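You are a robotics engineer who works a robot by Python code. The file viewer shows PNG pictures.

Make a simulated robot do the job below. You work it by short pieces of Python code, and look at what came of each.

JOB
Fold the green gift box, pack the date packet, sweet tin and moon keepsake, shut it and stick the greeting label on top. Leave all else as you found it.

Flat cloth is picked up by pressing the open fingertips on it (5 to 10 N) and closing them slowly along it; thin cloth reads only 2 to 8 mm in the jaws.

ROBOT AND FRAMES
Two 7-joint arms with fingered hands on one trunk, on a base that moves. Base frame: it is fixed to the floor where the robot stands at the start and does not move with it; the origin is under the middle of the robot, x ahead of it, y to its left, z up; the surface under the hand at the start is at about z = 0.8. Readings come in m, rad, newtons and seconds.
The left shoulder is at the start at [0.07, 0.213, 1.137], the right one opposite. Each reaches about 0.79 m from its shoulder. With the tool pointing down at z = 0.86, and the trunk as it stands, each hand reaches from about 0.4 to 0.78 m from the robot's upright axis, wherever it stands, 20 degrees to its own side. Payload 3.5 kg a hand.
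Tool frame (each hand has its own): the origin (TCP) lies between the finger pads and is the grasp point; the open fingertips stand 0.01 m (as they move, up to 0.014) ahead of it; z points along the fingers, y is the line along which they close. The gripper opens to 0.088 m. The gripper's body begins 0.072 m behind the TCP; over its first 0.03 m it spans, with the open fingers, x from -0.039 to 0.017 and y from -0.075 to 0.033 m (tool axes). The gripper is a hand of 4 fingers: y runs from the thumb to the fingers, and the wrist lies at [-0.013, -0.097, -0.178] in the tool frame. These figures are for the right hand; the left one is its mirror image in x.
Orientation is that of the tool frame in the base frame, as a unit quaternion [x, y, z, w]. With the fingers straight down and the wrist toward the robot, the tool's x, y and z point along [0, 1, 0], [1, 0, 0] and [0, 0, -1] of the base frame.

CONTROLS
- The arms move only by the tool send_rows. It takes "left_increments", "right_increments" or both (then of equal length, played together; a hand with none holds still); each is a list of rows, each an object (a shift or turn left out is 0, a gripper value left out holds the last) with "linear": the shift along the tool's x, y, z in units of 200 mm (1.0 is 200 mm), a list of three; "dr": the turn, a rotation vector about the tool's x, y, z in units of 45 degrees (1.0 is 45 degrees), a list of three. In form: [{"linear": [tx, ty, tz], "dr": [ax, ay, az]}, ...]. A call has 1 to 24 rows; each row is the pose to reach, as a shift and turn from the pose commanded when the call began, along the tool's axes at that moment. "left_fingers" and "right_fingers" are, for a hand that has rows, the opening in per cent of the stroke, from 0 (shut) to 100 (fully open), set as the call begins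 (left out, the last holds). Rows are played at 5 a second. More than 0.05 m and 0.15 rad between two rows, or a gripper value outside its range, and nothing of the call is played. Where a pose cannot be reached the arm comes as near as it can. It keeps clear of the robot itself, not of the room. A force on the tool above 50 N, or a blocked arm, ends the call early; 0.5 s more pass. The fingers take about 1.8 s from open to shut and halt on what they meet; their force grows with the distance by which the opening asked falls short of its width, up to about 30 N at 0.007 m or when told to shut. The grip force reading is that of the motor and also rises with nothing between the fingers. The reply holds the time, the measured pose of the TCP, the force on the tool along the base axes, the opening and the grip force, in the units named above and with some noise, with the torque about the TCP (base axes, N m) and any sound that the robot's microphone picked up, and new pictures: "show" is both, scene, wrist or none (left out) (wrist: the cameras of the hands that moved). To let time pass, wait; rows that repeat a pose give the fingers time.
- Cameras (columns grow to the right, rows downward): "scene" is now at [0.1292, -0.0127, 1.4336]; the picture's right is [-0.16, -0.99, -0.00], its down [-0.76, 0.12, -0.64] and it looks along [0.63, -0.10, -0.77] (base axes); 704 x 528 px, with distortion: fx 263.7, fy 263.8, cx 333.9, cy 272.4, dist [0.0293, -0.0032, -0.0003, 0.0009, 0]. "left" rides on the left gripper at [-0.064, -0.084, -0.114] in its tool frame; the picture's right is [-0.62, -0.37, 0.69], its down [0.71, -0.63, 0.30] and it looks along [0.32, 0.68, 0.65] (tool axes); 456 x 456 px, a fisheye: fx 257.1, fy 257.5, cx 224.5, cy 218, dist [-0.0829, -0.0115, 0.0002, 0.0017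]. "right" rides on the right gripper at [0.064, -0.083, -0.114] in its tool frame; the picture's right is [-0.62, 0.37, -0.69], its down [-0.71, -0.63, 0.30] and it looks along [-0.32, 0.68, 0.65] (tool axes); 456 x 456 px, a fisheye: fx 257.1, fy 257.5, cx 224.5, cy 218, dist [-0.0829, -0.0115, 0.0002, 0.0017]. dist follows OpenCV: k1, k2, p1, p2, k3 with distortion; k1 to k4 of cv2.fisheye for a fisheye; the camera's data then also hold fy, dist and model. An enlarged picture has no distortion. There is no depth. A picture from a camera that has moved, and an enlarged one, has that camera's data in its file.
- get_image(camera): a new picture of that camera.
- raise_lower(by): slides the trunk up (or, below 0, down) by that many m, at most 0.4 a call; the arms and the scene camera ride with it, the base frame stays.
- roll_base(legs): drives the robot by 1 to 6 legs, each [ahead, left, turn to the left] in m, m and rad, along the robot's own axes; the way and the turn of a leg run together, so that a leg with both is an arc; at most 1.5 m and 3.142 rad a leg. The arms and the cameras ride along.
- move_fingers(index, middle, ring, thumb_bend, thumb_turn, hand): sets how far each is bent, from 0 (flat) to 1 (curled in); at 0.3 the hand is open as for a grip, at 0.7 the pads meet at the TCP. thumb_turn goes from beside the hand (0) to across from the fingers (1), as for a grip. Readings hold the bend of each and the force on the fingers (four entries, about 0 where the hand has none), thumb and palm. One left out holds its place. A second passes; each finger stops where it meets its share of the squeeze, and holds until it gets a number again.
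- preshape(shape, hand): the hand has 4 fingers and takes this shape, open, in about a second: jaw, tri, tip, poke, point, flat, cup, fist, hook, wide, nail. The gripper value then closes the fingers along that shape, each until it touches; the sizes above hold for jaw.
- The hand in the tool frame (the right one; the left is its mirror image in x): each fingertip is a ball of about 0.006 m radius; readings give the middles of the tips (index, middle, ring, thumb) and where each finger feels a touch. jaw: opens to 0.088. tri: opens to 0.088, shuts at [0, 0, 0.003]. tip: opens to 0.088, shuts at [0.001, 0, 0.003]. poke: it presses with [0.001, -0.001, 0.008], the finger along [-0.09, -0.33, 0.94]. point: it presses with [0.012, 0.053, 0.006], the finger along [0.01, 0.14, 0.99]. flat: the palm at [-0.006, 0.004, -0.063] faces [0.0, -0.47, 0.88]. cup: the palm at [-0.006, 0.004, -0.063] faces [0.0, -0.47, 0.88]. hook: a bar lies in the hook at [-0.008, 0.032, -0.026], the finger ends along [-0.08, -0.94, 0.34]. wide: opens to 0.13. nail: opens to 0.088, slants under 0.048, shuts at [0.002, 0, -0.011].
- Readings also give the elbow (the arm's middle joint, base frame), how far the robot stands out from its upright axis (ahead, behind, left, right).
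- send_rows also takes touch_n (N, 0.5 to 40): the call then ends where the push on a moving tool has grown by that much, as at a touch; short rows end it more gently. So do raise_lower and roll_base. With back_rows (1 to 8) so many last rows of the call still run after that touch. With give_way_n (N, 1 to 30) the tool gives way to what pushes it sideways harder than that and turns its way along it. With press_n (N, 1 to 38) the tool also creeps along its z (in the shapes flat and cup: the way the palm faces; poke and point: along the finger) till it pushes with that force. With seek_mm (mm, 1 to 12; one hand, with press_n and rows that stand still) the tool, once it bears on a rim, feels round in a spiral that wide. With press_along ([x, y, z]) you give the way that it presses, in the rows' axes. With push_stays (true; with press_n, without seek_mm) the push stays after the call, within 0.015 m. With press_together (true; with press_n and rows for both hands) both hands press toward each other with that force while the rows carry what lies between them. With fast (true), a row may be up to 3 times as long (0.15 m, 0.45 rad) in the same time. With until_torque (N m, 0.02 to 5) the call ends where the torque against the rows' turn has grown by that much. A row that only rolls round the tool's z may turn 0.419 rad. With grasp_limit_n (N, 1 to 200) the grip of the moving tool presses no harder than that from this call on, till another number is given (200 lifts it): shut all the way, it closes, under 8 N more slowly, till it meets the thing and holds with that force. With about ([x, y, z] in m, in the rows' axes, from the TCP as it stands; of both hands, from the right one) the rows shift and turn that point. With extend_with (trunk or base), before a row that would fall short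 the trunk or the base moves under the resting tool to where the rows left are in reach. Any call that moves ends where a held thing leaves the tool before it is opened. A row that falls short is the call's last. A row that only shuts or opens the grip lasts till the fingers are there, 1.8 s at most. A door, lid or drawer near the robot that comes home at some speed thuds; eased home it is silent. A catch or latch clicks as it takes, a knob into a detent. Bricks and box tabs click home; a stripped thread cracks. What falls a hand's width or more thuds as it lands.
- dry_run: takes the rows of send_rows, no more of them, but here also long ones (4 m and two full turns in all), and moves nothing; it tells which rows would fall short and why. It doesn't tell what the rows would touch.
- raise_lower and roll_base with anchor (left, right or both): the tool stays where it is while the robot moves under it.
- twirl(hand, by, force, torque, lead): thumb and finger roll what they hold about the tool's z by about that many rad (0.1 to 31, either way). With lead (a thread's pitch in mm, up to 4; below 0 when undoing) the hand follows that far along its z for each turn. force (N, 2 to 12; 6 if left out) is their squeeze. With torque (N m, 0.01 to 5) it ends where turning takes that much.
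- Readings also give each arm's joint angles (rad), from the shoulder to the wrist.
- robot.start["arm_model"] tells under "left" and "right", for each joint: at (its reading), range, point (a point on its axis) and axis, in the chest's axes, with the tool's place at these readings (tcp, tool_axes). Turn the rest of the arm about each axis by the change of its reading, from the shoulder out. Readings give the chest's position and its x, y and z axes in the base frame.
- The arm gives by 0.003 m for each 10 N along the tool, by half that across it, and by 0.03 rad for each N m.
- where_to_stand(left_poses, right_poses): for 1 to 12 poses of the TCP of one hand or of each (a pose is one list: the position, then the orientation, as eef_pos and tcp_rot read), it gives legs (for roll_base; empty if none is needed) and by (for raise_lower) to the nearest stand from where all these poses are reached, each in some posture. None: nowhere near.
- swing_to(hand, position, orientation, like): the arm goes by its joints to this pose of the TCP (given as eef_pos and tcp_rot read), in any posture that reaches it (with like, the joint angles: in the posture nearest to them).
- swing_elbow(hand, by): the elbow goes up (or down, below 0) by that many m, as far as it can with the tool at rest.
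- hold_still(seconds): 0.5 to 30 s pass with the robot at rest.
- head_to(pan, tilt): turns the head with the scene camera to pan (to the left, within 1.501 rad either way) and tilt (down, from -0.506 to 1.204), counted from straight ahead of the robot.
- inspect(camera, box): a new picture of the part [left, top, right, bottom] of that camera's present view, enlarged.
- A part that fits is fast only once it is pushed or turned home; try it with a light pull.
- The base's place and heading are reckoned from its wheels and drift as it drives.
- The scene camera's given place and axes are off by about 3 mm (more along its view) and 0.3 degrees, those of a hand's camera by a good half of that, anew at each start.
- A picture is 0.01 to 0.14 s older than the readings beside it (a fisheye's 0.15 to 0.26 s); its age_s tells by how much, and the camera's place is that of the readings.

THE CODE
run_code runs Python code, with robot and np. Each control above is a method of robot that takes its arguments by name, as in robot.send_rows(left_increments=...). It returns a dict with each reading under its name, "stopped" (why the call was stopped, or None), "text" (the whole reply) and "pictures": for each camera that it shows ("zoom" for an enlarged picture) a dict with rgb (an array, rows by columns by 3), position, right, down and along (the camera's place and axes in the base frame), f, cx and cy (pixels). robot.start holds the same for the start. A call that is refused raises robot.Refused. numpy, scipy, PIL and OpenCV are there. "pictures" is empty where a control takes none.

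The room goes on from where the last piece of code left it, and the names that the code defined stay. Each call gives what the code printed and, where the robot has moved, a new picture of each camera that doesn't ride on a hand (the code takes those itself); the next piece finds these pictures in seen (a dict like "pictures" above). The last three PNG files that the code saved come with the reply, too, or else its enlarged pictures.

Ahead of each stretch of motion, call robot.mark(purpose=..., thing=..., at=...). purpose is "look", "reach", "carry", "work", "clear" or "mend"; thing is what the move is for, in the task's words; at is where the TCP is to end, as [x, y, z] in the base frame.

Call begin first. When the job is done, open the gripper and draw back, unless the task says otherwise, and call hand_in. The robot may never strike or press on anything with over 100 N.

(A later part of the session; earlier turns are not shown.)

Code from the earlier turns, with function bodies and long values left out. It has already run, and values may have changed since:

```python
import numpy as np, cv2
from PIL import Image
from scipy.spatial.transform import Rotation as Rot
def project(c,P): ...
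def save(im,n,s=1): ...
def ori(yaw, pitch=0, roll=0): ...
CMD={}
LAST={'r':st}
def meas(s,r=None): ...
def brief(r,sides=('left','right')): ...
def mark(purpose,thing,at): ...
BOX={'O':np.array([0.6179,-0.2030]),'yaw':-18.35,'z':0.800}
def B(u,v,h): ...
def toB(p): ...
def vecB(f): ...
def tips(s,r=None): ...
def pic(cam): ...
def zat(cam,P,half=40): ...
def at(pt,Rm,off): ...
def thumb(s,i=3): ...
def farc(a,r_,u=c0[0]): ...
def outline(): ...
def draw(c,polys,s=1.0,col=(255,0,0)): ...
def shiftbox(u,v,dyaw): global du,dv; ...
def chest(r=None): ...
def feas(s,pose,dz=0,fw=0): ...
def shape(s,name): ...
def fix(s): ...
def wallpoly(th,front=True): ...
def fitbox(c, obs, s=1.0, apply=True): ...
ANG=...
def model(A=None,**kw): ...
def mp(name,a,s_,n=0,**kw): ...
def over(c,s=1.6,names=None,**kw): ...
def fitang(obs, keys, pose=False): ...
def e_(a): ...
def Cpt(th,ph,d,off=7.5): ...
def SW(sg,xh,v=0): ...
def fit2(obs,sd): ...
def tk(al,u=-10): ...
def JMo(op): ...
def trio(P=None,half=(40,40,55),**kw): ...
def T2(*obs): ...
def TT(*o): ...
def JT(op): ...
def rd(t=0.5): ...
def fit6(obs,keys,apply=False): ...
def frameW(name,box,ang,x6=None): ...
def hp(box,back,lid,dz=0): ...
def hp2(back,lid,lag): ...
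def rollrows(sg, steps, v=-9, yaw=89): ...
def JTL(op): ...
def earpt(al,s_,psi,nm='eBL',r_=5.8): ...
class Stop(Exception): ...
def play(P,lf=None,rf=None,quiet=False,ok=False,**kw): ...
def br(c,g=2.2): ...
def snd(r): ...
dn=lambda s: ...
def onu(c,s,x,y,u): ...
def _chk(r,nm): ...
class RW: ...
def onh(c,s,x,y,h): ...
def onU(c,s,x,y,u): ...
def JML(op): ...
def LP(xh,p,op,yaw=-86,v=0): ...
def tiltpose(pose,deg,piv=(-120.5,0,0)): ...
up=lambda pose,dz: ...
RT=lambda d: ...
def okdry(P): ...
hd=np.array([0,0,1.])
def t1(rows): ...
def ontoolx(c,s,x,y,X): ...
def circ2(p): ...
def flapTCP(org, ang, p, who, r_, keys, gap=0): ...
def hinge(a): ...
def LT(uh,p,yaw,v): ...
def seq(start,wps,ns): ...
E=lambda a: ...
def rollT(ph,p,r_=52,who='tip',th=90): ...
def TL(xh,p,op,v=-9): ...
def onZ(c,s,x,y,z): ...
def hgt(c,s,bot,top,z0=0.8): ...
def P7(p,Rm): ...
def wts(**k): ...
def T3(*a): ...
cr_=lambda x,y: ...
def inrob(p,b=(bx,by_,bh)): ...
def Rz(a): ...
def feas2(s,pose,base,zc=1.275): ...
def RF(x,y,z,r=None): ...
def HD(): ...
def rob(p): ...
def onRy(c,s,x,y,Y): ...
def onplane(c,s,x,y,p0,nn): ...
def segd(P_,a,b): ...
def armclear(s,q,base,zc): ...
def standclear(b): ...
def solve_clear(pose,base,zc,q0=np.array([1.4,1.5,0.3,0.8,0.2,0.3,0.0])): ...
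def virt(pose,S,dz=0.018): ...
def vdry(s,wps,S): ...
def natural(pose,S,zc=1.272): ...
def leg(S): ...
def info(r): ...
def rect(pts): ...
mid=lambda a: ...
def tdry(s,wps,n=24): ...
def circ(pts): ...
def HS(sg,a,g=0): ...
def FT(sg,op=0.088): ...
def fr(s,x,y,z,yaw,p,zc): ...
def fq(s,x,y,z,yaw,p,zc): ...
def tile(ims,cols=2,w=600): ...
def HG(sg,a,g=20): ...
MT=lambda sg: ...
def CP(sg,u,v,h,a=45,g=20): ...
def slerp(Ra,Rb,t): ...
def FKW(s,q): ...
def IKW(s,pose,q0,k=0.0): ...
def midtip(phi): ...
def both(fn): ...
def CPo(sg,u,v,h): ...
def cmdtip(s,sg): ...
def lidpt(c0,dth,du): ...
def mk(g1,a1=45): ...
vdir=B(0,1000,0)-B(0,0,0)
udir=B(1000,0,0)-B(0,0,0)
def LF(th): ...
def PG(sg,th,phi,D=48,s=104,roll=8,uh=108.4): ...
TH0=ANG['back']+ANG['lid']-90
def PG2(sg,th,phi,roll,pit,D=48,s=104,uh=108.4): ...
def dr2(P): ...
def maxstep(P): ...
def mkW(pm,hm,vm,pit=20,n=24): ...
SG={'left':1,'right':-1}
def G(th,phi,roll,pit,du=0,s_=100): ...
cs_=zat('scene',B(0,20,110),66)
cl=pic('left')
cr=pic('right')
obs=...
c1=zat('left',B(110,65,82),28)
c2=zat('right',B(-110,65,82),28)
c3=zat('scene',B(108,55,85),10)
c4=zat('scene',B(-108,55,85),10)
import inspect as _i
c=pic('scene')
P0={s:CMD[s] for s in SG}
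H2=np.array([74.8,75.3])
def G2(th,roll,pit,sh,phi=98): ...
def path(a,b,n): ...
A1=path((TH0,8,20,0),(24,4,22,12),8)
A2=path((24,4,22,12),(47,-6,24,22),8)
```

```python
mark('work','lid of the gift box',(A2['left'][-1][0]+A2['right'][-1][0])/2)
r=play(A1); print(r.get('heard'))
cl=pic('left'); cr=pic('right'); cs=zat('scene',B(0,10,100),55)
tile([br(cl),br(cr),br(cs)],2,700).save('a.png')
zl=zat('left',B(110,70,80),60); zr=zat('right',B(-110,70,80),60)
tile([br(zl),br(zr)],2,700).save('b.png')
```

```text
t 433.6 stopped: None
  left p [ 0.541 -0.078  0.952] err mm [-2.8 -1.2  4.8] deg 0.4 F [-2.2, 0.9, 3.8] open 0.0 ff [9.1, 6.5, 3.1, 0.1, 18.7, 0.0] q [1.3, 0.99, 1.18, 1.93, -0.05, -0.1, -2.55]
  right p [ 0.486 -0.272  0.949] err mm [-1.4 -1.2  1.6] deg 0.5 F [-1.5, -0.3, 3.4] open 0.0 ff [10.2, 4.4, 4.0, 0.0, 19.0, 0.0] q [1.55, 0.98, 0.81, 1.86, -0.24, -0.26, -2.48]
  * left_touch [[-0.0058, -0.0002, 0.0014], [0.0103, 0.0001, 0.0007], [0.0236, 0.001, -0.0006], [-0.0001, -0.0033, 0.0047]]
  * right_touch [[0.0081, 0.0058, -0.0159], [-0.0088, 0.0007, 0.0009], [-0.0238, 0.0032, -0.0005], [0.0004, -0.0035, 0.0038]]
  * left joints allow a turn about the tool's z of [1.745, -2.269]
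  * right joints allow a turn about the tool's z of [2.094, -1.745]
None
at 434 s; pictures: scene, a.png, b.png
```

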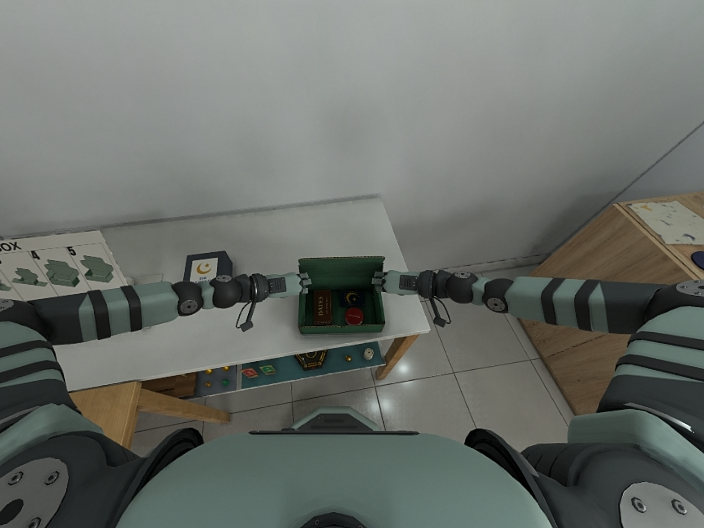

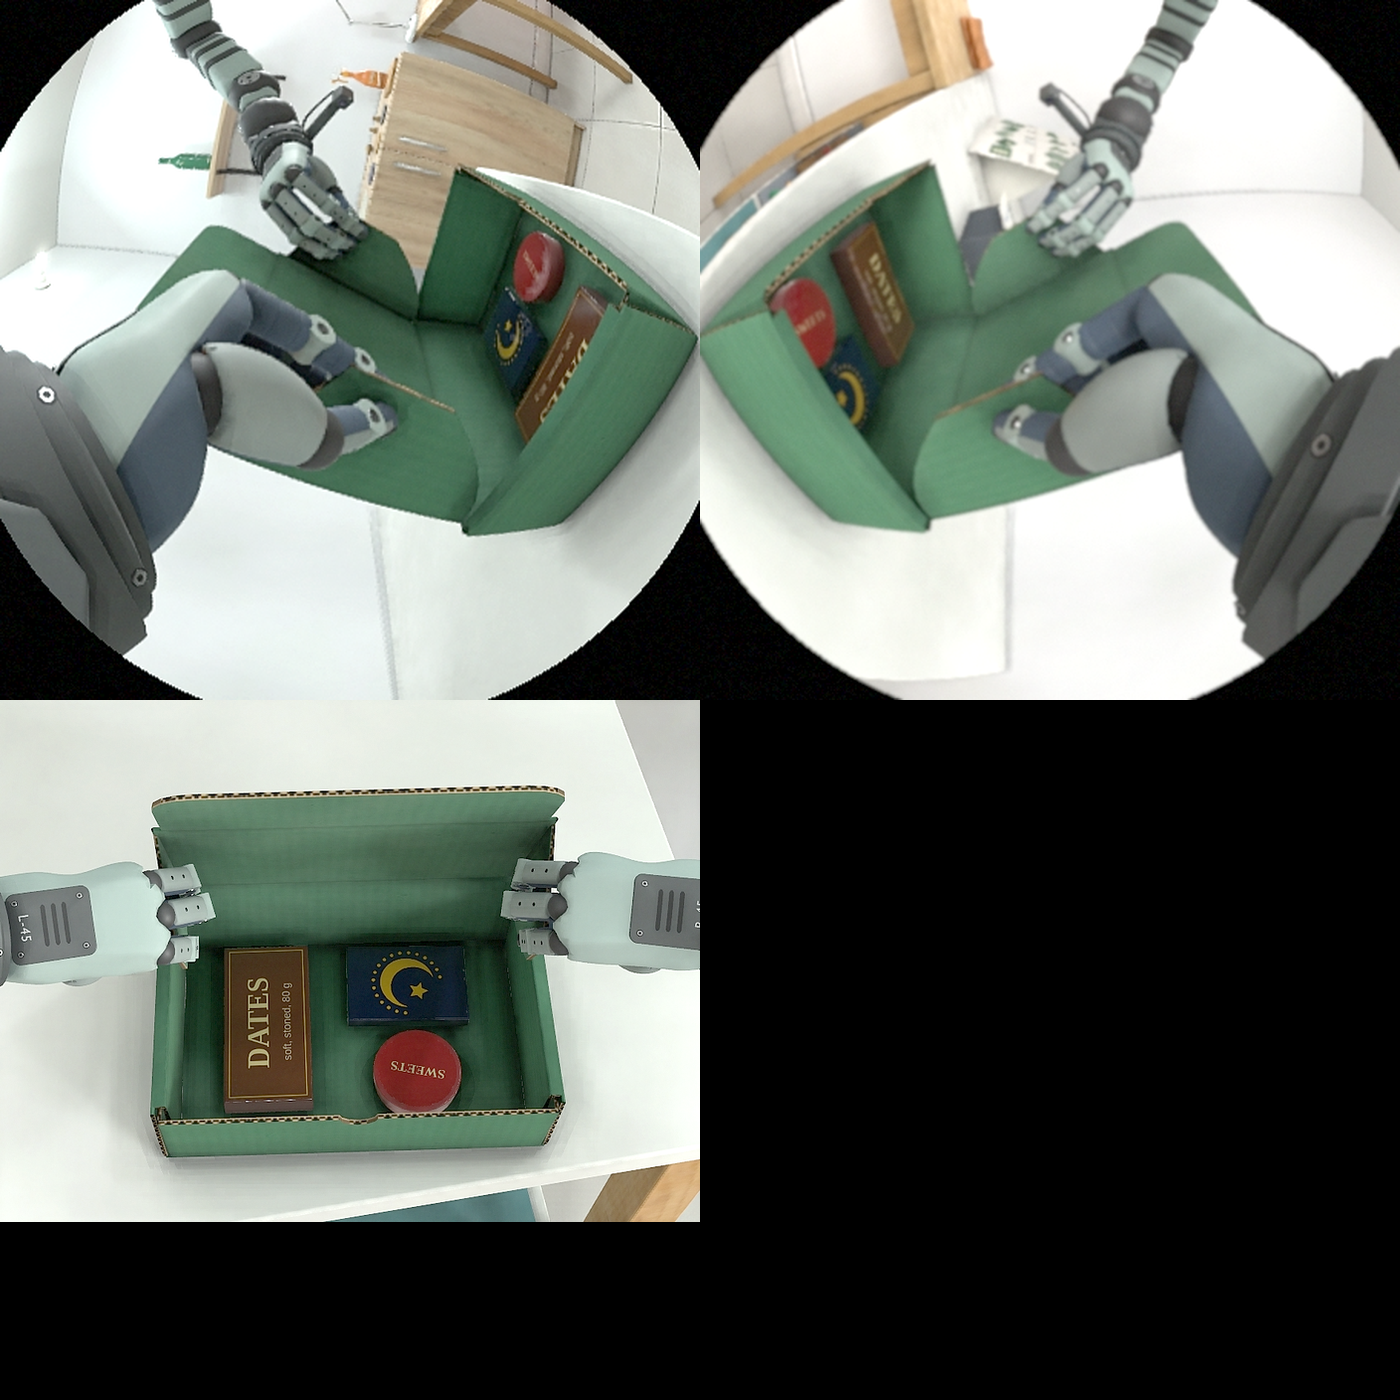

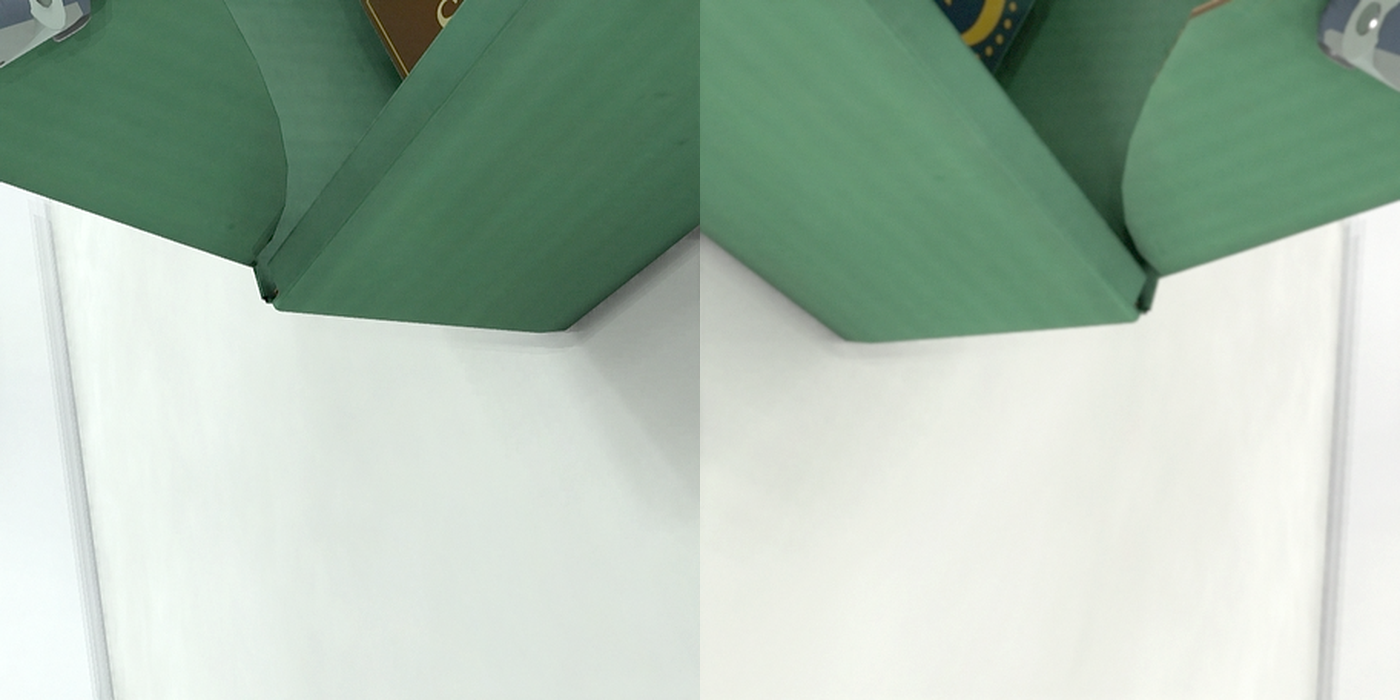

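```python
r=robot.get_image(camera='scene'); print([k for k in r.keys()][:40])
if 'left_eef_pos' in r: brief(r)
from PIL import ImageDraw
def ov(c,A=None,keys=None,s=1.5,bright=True,**kw):
    im=Image.fromarray(br(c) if bright else c['rgb']); im=im.resize((int(im.width*s),int(im.height*s)),Image.LANCZOS); d=ImageDraw.Draw(im)
    F,out=model(A,**kw)
    for k,v in out.items():
        if keys and k not in keys: continue
        pts=[]
        for a,b in zip(v[:-1],v[1:]):
            for t in np.linspace(0,1,6): pts.append(tuple((project(c,B(*(a+(b-a)*t)))+.5)*s-.5))
        d.line(pts,fill=(255,0,0),width=1)
    return im
BOX0=dict(O=BOX['O'].copy(),yaw=BOX['yaw'],z=BOX['z'])
shiftbox(0,3,0)
K=['front','back','lid','tuck','dustL','dustR','sideL','sideR','base']
ov(cs,keys=K,lid=26).save('a.png'); ov(cl,keys=K,lid=26,s=2.2).save('b.png'); ov(cr,keys=K,lid=26,s=2.2).save('c.png')
```

```text
['stopped', 'text', 'taken', 'pictures']
{'O': array([ 0.514, -0.174]), 'yaw': np.float64(-16.17205699376051), 'z': 0.8}
at 434 s; pictures: a.png, b.png, c.png
```

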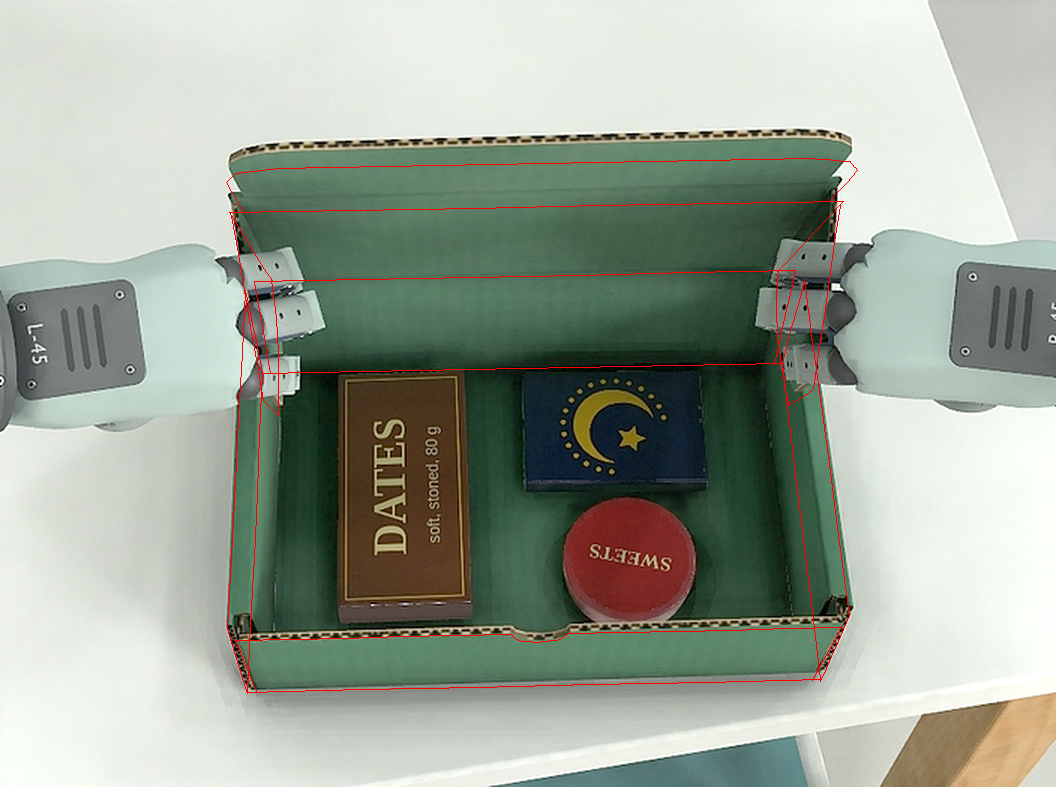

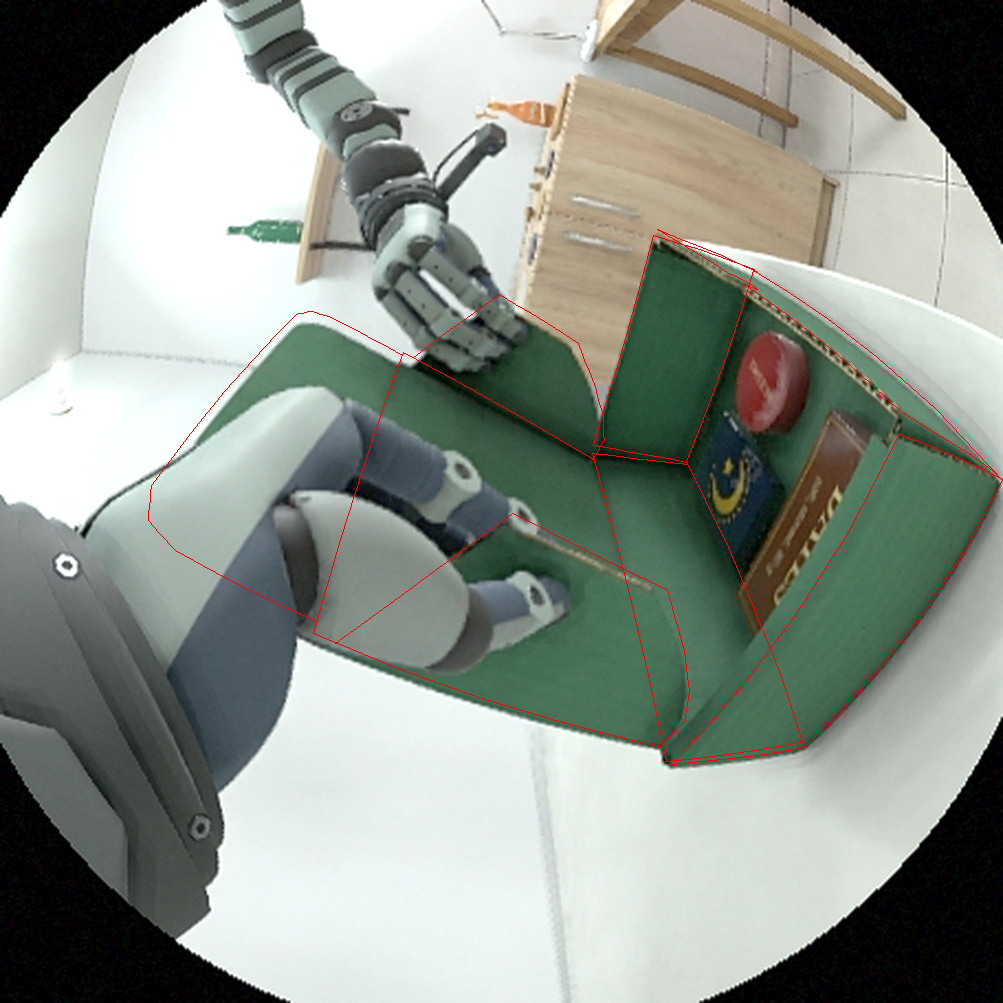

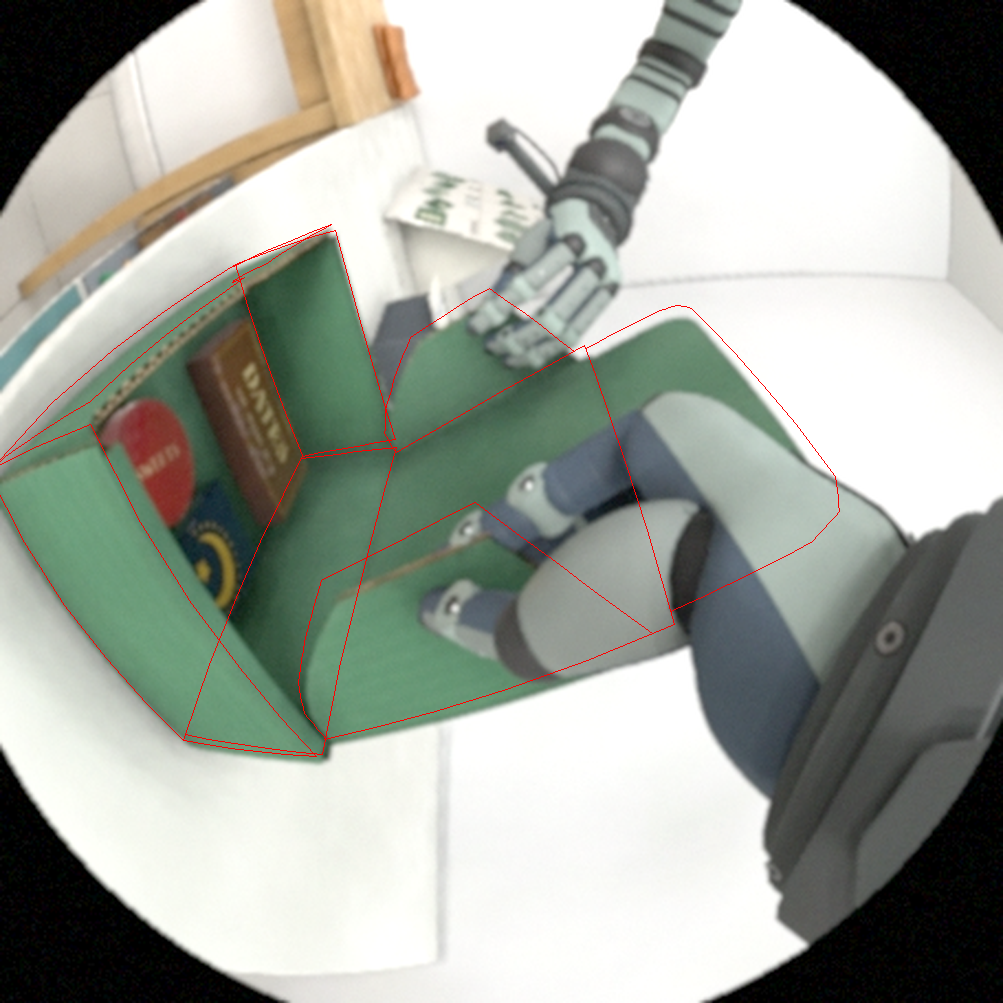

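```python
A2=path((24,4,22,12),(51,-8,24,22),9)
t=dr2(A2); print(t)
if 'every row' in t:
    r=play(A2); print(r.get('heard'))
    cl=pic('left'); cr=pic('right'); cs=zat('scene',B(0,10,100),55)
    shiftbox(0,10,0)
    ov(cs,keys=K,lid=51).save('a.png'); ov(cl,keys=K,lid=51,s=2.2).save('b.png'); ov(cr,keys=K,lid=51,s=2.2).save('c.png')
```

```text
every row is in reach
t 436.0 stopped: None
  left p [ 0.533 -0.074  0.904] err mm [-0.9 -0.5  1.9] deg 0.6 F [-0.8, -0.6, 2.7] open 0.0009 ff [7.9, 7.5, 3.8, 0.1, 19.6, 0.1] q [1.04, 0.94, 1.16, 1.8, -0.38, -0.2, -2.92]
  right p [ 0.477 -0.268  0.902] err mm [-0.2 -0.2  0.4] deg 0.7 F [-1.5, -0.2, 3.0] open 0.0 ff [10.3, 4.1, 4.0, 0.0, 18.6, 0.1] q [1.27, 0.92, 0.79, 1.72, -0.59, -0.32, -2.78]
  * left_touch [[-0.0025, 0.001, 0.0008], [0.0071, 0.0011, 0.001], [0.0232, 0.0012, -0.0013], [-0.001, -0.0042, 0.0038]]
  * right_touch [[0.0072, 0.0064, -0.0161], [-0.0089, 0.0018, 0.0], [-0.0227, 0.0024, -0.0016], [-0.0011, -0.0051, 0.0044]]
  * left joints allow a turn about the tool's z of [1.396, -2.967]
  * right joints allow a turn about the tool's z of [3.142, -1.396]
None
{'O': array([ 0.524, -0.176]), 'yaw': np.float64(-16.17205699376051), 'z': 0.8}
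at 436 s; pictures: scene, a.png, b.png, c.png
```

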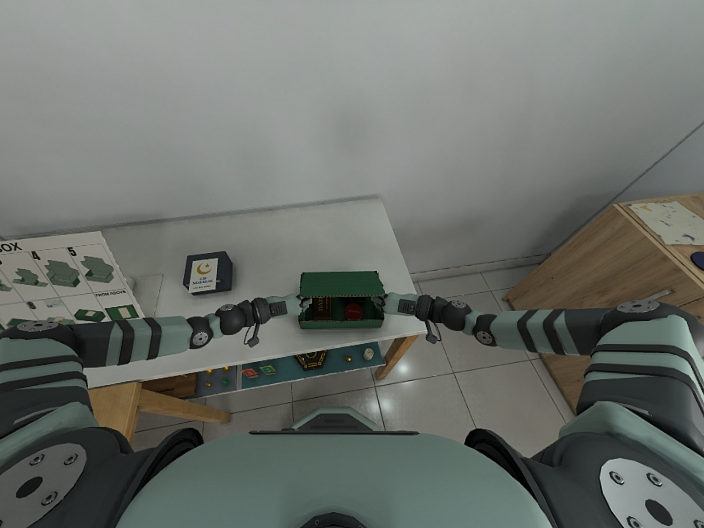

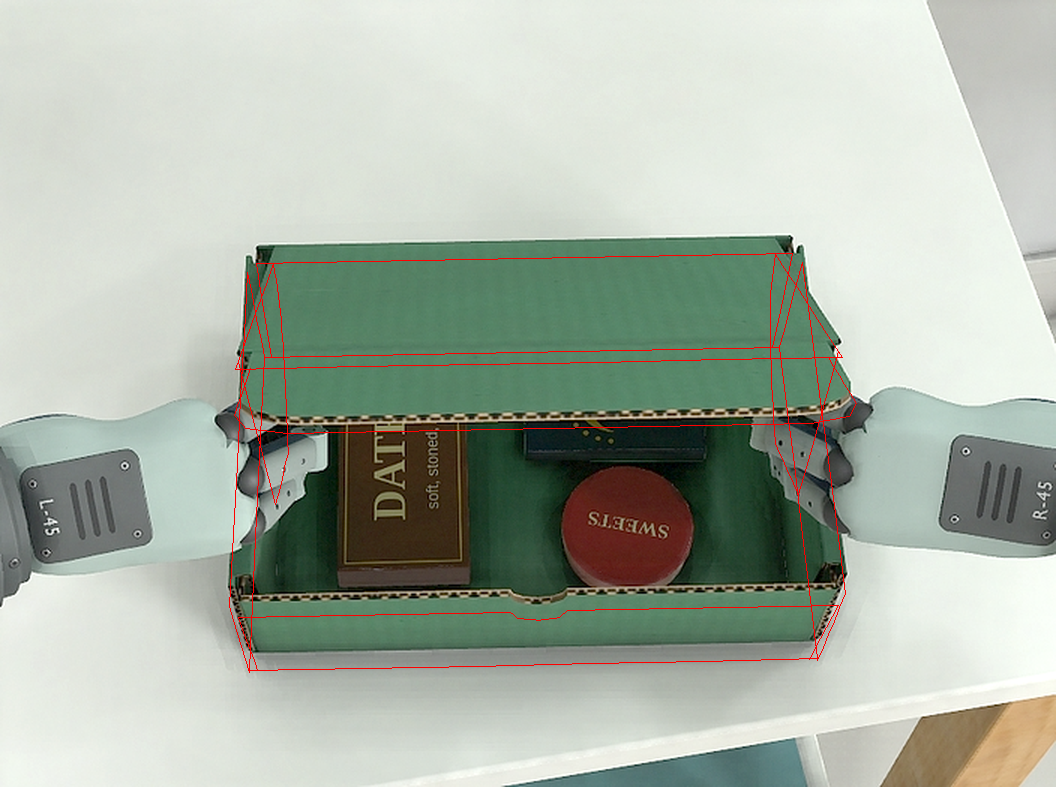

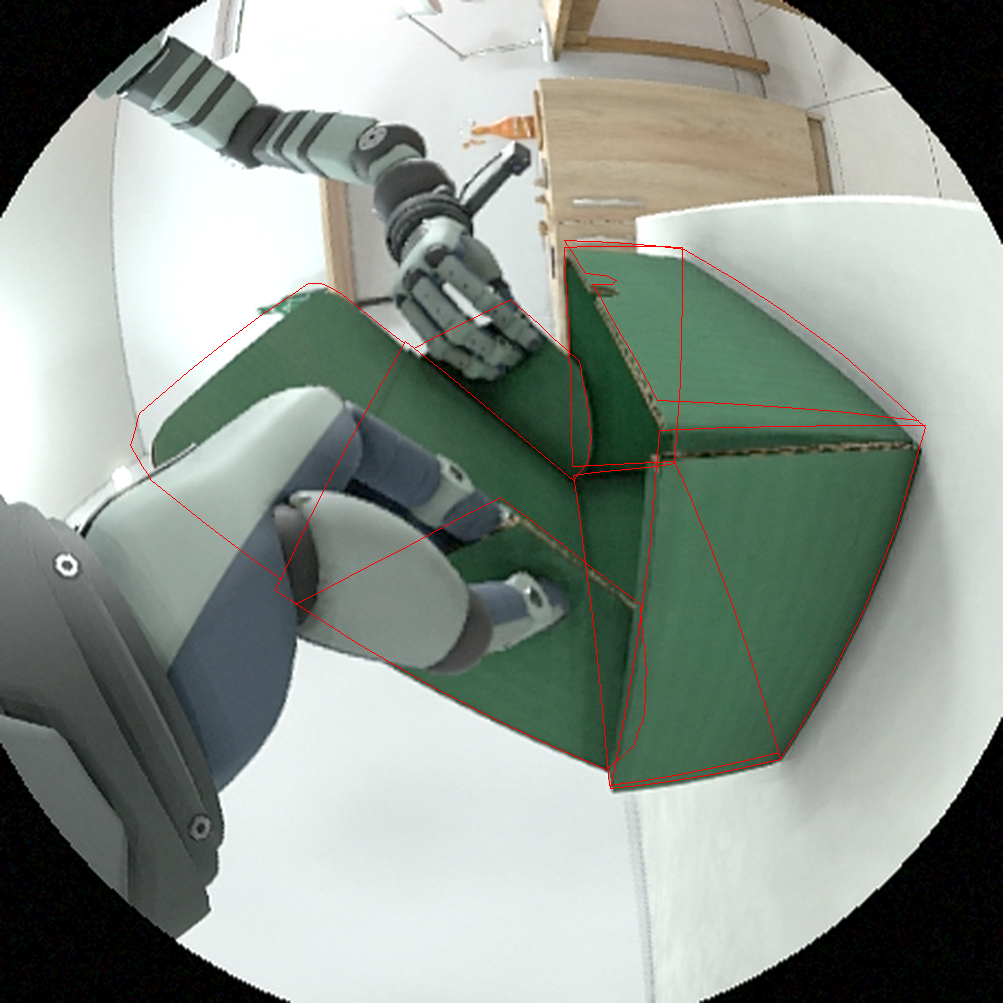

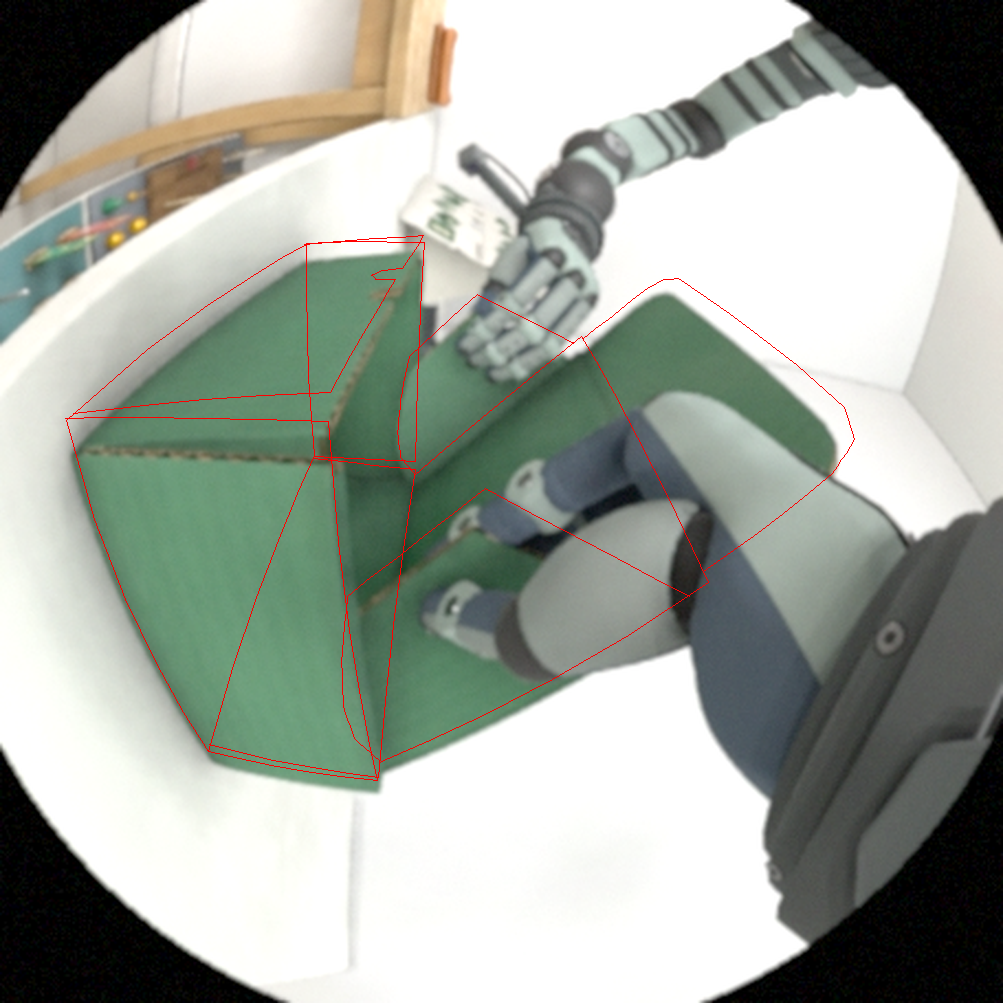

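```python
ANG['lid']=52
obs=[(cs,1.5,237,601,'front',115.5,73),(cs,1.5,840,590,'front',-115.5,73),(cs,1.5,256,246,'back',115.5,73),(cs,1.5,792,237,'back',-115.5,73),
(cs,1.5,238,354,'lid',108,145),(cs,1.5,840,343,'lid',-108,145),(cs,1.5,278,422,'tuck',84,68),(cs,1.5,815,413,'tuck',-84,68),
(cl,2.2,920,448,'base',119,-75),(cl,2.2,781,760,'base',119,75),(cl,2.2,679,257,'base',-119,-75),
(cr,2.2,76,454,'base',-119,-75),(cr,2.2,215,764,'base',-119,75),(cr,2.2,305,259,'base',119,-75)]
fit6(obs,['lid','tuck'])
fitang(obs,['lid'],True)
udir=(B(1,0,0)-B(0,0,0))*1000; vdir=(B(0,1,0)-B(0,0,0))*1000
print(tips('left'),tips('right')); print(LAST['r']['left_fingertips'],LAST['r']['right_fingertips'])
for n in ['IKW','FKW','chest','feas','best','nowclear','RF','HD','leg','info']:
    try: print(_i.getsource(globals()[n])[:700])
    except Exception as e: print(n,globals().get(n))
print(LAST['r']['text'])
```

```text
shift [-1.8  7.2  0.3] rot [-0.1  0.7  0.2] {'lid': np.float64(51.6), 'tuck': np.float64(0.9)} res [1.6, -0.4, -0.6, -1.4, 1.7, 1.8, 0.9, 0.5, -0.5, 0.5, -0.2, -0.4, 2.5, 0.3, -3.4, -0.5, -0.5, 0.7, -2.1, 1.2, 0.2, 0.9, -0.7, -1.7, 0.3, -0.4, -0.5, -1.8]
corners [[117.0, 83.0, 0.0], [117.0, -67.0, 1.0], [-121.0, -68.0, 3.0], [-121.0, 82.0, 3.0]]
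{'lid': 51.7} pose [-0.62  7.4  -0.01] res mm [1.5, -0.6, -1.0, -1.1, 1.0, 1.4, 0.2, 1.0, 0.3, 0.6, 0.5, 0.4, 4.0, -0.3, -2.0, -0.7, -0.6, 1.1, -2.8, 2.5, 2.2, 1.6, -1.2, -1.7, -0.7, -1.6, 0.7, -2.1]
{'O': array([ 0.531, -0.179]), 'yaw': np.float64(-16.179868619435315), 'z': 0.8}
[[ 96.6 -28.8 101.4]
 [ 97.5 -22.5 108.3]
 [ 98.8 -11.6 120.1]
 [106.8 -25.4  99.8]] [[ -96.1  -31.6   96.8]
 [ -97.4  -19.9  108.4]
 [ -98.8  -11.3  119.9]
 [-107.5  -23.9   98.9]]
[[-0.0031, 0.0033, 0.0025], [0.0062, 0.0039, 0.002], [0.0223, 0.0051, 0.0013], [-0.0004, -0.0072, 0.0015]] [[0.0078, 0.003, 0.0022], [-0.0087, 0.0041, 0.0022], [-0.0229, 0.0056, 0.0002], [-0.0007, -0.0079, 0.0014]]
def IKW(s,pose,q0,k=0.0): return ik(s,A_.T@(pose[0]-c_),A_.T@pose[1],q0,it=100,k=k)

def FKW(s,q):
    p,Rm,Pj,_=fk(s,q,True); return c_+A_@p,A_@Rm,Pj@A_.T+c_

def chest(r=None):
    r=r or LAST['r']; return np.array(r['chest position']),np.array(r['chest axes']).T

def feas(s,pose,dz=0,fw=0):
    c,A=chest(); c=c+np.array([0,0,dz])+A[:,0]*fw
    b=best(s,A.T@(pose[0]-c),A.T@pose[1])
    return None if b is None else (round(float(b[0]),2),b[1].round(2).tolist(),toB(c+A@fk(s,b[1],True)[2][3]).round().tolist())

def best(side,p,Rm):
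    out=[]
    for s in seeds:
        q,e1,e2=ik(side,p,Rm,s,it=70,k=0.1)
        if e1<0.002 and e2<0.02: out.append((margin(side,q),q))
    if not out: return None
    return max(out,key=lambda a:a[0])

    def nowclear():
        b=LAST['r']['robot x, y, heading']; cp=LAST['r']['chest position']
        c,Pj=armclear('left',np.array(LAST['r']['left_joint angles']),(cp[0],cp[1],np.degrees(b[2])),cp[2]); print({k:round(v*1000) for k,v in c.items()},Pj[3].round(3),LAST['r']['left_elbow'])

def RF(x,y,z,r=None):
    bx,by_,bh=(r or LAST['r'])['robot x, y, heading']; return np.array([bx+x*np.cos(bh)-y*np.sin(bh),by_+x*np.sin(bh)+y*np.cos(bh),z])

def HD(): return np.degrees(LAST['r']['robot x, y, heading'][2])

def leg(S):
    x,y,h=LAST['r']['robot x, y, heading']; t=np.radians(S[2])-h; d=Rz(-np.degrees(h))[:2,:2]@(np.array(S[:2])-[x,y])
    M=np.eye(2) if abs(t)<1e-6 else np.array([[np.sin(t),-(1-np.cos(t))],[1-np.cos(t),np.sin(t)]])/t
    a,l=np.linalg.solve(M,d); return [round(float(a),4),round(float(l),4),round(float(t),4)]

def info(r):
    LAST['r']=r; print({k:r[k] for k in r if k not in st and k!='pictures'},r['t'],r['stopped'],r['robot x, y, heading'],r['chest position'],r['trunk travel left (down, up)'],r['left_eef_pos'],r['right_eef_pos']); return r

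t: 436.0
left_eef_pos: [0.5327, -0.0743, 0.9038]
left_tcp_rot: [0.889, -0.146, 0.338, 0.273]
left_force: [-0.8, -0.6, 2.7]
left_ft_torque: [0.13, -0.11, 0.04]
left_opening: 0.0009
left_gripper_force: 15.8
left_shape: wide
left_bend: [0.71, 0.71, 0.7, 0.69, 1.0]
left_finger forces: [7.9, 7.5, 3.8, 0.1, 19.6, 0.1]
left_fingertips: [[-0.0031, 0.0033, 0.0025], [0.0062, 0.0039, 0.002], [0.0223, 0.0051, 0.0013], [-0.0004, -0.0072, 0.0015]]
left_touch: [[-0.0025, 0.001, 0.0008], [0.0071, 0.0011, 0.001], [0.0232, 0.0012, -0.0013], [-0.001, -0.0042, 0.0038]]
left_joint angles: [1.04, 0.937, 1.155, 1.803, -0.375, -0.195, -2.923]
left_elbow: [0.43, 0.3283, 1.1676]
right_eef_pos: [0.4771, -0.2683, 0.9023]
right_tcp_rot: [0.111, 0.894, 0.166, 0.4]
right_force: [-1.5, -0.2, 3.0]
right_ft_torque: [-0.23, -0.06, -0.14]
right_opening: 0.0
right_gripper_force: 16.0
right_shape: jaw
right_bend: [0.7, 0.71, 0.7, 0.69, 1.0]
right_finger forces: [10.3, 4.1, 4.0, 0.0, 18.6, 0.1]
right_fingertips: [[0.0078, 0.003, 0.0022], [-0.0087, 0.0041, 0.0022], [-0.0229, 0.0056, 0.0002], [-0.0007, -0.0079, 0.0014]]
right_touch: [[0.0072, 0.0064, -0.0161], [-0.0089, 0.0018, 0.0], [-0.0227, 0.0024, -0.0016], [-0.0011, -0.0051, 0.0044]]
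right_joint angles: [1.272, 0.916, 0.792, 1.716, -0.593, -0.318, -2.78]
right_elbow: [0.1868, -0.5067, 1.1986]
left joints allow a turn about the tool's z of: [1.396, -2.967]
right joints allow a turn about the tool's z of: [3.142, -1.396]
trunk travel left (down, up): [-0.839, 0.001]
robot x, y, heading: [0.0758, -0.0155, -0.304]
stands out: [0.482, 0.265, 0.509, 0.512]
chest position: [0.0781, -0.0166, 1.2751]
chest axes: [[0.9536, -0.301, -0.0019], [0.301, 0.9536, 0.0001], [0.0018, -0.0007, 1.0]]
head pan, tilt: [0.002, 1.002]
at 436 s; pictures: none, as the robot has not moved
```

```python
def handpts(s,gap):
    # gap: distance between tip centres (m). returns points, radii (right hand; mirrored for left)
    f=(gap-0.012)/0.088; yt=gap/2; zt=0.003-0.014*max(0,(gap-0.1)/0.044)
    pts=[];rad=[]
    for x0,x1 in ((0.005,0.010),(-0.009,-0.010),(-0.023,-0.029)):
        ch=[np.array([x0,yt,zt]),np.array([(x0+x1)/2,0.034+0.019*f,-0.040]),np.array([x1,0.022,-0.078])]
        for a,b,r0,r1 in ((ch[0],ch[1],0.006,0.009),(ch[1],ch[2],0.009,0.010)):
            for t in np.linspace(0,1,5): pts.append(a+(b-a)*t); rad.append(r0+(r1-r0)*t)
    ch=[np.array([0,-yt,zt-0.002]),np.array([0.002,-0.028-0.014*f,-0.030]),np.array([0.002,-0.035,-0.075])]
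    for a,b,r0,r1 in ((ch[0],ch[1],0.006,0.009),(ch[1],ch[2],0.013,0.017)):
        for t in np.linspace(0,1,5): pts.append(a+(b-a)*t); rad.append(r0+(r1-r0)*t)
    for x in (-0.029,0.007):
        for y,z in ((0.02,-0.085),(-0.02,-0.082),(-0.06,-0.095),(-0.03,-0.12),(-0.08,-0.125)): pts.append(np.array([x,y,z])); rad.append(0.012)
    pts.append(np.array([0.064,-0.083,-0.114])); rad.append(0.022)
    pts.append(np.array([-0.013,-0.097,-0.178])); rad.append(0.04)
    pts=np.array(pts)
    if s=='left': pts[:,0]*=-1
    return pts,np.array(rad)
import cv2
def panel_d(P,F,out,k):
    f=F[k]; rel=P-f[0]; a=rel@f[1]; s_=rel@f[2]; n=rel@f[3]
    poly=np.array([[(q-f[0])@f[1],(q-f[0])@f[2]] for q in out[k]],np.float32)
    d2=np.array([max(0,-cv2.pointPolygonTest(poly,(float(x),float(y)),True)) for x,y in zip(a,s_)])
    return np.hypot(d2,n)-1.2
def clear(s,pose,gap,keys=('lid','tuck','dustL','dustR','sideL','sideR','innerL','innerR','front'),**kw):
    pts,rad=handpts(s,gap); P=np.array([toB(pose[0]+pose[1]@q) for q in pts]); F,out=model(**kw); o={}
    for k in keys:
        d=panel_d(P,F,out,k)-rad*1000; o[k]=(round(d.min()),int(d.argmin()))
    o['table']=(round((P[:,2]-rad*1000).min()),int((P[:,2]-rad*1000).argmin()))
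    return {k:v for k,v in o.items() if v[0]<20}
ANG['dustL']=ANG['dustR']=89
print(clear('left',meas('left'),0.012,dustL=98),clear('right',meas('right'),0.012,dustR=98))
Y=BOX['yaw']
def tuckpt(th,psi,d,u=0,r=7.3):
    t=np.radians(th); a=np.radians(th+psi); c=np.array([80.1-145*np.sin(t),74.3+145*np.cos(t)])
    p=c+d*np.array([-np.sin(a),np.cos(a)])+r*np.array([np.cos(a),np.sin(a)]); return B(u,*p)
GAPR=0.082; TT=np.array([0,-GAPR/2,0.002])
RL=ori(Y-90,30); LT=np.array([0.023,0.063,-0.005])
Lprop=at(B(105,-47,83),RL,LT); Lhold=at(B(118,-35,82),RL,LT)
print('L',feas('left',Lprop),clear('left',Lprop,0.126),feas('left',Lhold))
for hdg in (0,10,20):
  for (th,psi,d,pit) in ((40,0,55,0),(51,0,55,0),(51,65,50,10),(68,102,42,16)):
    po=at(tuckpt(th,psi,d,5),ori(Y+hdg,pit),TT); print(hdg,th,psi,feas('right',po),clear('right',po,GAPR,lid=th+4,tuck=psi))
```

```text
{'lid': (9, 24), 'tuck': (8, 27), 'dustL': (-2, 30)} {'lid': (10, 24), 'tuck': (8, 27), 'dustR': (-2, 30), 'innerR': (18, 30)}
L (0.93, [1.27, 0.78, 0.75, 1.4, -0.42, -0.74, -2.07], [429.0, -195.0, 389.0]) {'dustL': (-1, 22), 'sideL': (9, 0), 'innerL': (3, 10), 'front': (3, 0), 'table': (16, 30)} (0.96, [1.25, 0.77, 0.76, 1.32, -0.44, -0.8, -2.04], [428.0, -195.0, 385.0])
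0 40 0 (0.44, [2.11, 0.04, 0.94, 1.93, 0.99, 0.32, 0.24], [-180.0, -155.0, 612.0]) {'tuck': (1, 30)}
0 51 0 (0.42, [2.04, 0.02, 0.95, 2.01, 1.04, 0.42, 0.35], [-172.0, -147.0, 595.0]) {'tuck': (1, 30)}
0 51 65 (0.38, [0.83, 0.44, 1.61, 2.08, -0.54, 1.63, -2.17], [-290.0, -214.0, 288.0]) {'lid': (12, 0), 'tuck': (1, 30)}
0 68 102 (0.54, [1.03, 0.38, 1.51, 1.9, 0.84, 1.46, -0.68], [-272.0, -177.0, 327.0]) {'lid': (0, 0), 'tuck': (1, 30), 'front': (13, 30)}
10 40 0 (0.53, [2.07, 0.13, 0.97, 1.95, 0.91, 0.36, -0.01], [-205.0, -151.0, 604.0]) {'tuck': (1, 30)}
10 51 0 (0.48, [2.03, 0.09, 0.95, 2.03, 0.94, 0.46, 0.1], [-195.0, -145.0, 591.0]) {'tuck': (1, 30)}
10 51 65 (0.41, [1.84, 0.01, 0.88, 2.07, 1.04, 0.86, 0.26], [-171.0, -128.0, 537.0]) {'lid': (10, 0), 'tuck': (1, 30)}
10 68 102 (0.56, [1.3, 0.38, 1.15, 1.95, 0.5, 1.27, -0.79], [-276.0, -150.0, 388.0]) {'lid': (-1, 0), 'tuck': (1, 30), 'front': (13, 30)}
20 40 0 (0.56, [1.98, 0.24, 1.07, 1.95, 0.88, 0.39, -0.29], [-236.0, -145.0, 580.0]) {'tuck': (1, 30)}
20 51 0 (0.48, [1.92, 0.23, 1.07, 2.03, 0.92, 0.51, -0.22], [-234.0, -139.0, 562.0]) {'tuck': (1, 30)}
20 51 65 (0.43, [1.62, 0.32, 1.13, 2.09, 0.89, 0.96, -0.38], [-259.0, -131.0, 476.0]) {'lid': (8, 0), 'tuck': (1, 30)}
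20 68 102 (0.54, [1.65, 0.16, 0.69, 1.97, 0.25, 1.09, -0.58], [-219.0, -123.0, 477.0]) {'lid': (-3, 0), 'tuck': (1, 30), 'front': (13, 30)}
at 436 s; pictures: none, as the robot has not moved
```

```python
def sh(po,u=0,v=0,h=0): return (po[0]+(udir*u+vdir*v+hd*h)/1000,po[1])
def mixR(a,b,t): return a@Rot.from_rotvec(Rot.from_matrix(a.T@b).as_rotvec()*t).as_matrix()
RR=ori(Y+10,0)
L1=(sh(CMD['left'],6,-40,12)[0],mixR(CMD['left'][1],RL,0.06)); R1=(sh(CMD['right'],-6,-40,12)[0],mixR(CMD['right'][1],RR,0.05))
L2=(B(150,-70,112),mixR(CMD['left'][1],RL,0.4)); R2=(B(-160,-70,135),mixR(CMD['right'][1],RR,0.2))
L3=sh(Lprop,30,0,14); R3=(B(-165,-50,245),mixR(CMD['right'][1],RR,0.62))
R4=at(tuckpt(42,0,55,5,r=28),RR,TT)
R35=(B(-100,-25,268),mixR(CMD['right'][1],RR,0.85))
PA={'left':seq(CMD['left'],[CMD['left'],L1],[1,4]),'right':seq(CMD['right'],[CMD['right'],R1],[1,4])}
PB={'left':seq(L1,[L2,L3],[6,12]),'right':seq(R1,[R2,R3,R35,R4],[4,6,4,4])}
print(dr2({s:PA[s]+PB[s] for s in PA}))
for th in (48,38):
  print('theta',th)
  for s in PA:
    for i,po in enumerate(PA[s]+PB[s]):
        g=0.040 if i<5 else min(0.040+(i-4)*0.009,0.126 if s=='left' else 0.082)
        c=clear(s,po,g,lid=th+4); c={k:v for k,v in c.items() if v[0]<9}
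        if c: print(s,i,c)
```

```text
every row is in reach
theta 48
left 0 {'lid': (8, 24), 'tuck': (7, 27), 'dustL': (3, 30)}
left 1 {'dustL': (5, 30)}
left 2 {'dustL': (6, 30)}
left 3 {'dustL': (8, 30)}
left 15 {'dustL': (8, 20)}
left 16 {'dustL': (7, 20)}
left 17 {'dustL': (7, 20)}
left 18 {'dustL': (8, 20)}
right 0 {'lid': (8, 24), 'tuck': (7, 27), 'dustR': (2, 30)}
right 1 {'dustR': (3, 30)}
right 2 {'dustR': (5, 30)}
right 3 {'dustR': (7, 30)}
theta 38
left 0 {'dustL': (4, 30)}
left 15 {'dustL': (6, 20)}
left 16 {'dustL': (6, 20)}
left 17 {'dustL': (8, 20)}
right 0 {'dustR': (3, 30)}
right 1 {'dustR': (8, 30)}
right 5 {'dustR': (8, 20)}
right 19 {'tuck': (8, 30)}
right 20 {'tuck': (3, 30)}
right 21 {'tuck': (4, 30)}
right 22 {'tuck': (7, 30)}
at 436 s; pictures: scene
```

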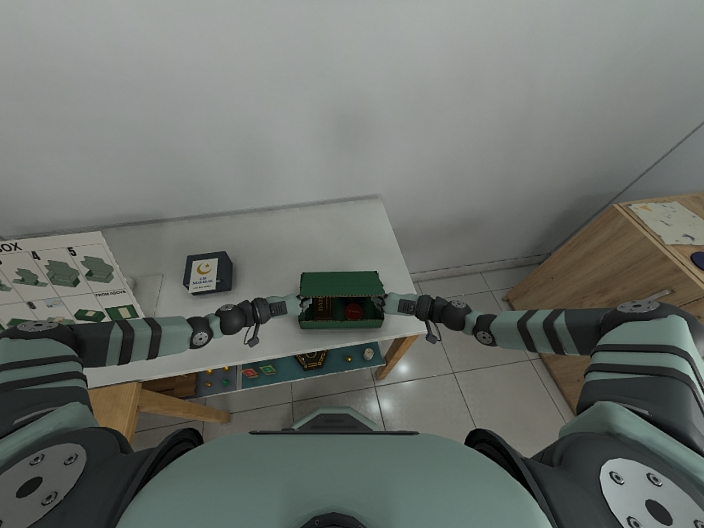

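```python
mark('clear','dust flaps of the gift box',(L1[0]+R1[0])/2)
r=play(PA,lf=26,rf=39,grasp_limit_n=200); print(r.get('heard'))
cl=pic('left'); cr=pic('right'); cs=zat('scene',B(0,10,100),55)
ov(cs,keys=K,lid=46).save('a.png'); ov(cl,keys=K,lid=46,s=2.2).save('b.png'); ov(cr,keys=K,lid=46,s=2.2).save('c.png')
```

```text
t 439.0 stopped: None
  left p [ 0.497 -0.058  0.915] err mm [-0.2 -1.4  1.2] deg 0.1 F [-0.1, -0.6, 0.3] open 0.0321 ff [0.0, 0.1, 0.1, 0.0, 0.0, 0.0] q [1.06, 1.03, 1.11, 1.96, -0.36, -0.16, -2.95]
  right p [ 0.438 -0.263  0.916] err mm [ 0.3 -0.3  2.3] deg 0.2 F [-0.2, -1.1, -0.2] open 0.0331 ff [0.0, 0.0, 0.0, 0.1, 0.1, 0.0] q [1.29, 1.04, 0.76, 1.92, -0.57, -0.23, -2.85]
  * left joints allow a turn about the tool's z of [1.222, -2.793]
  * right joints allow a turn about the tool's z of [2.967, -1.222]
None
at 439 s; pictures: scene, a.png, b.png, c.png
```

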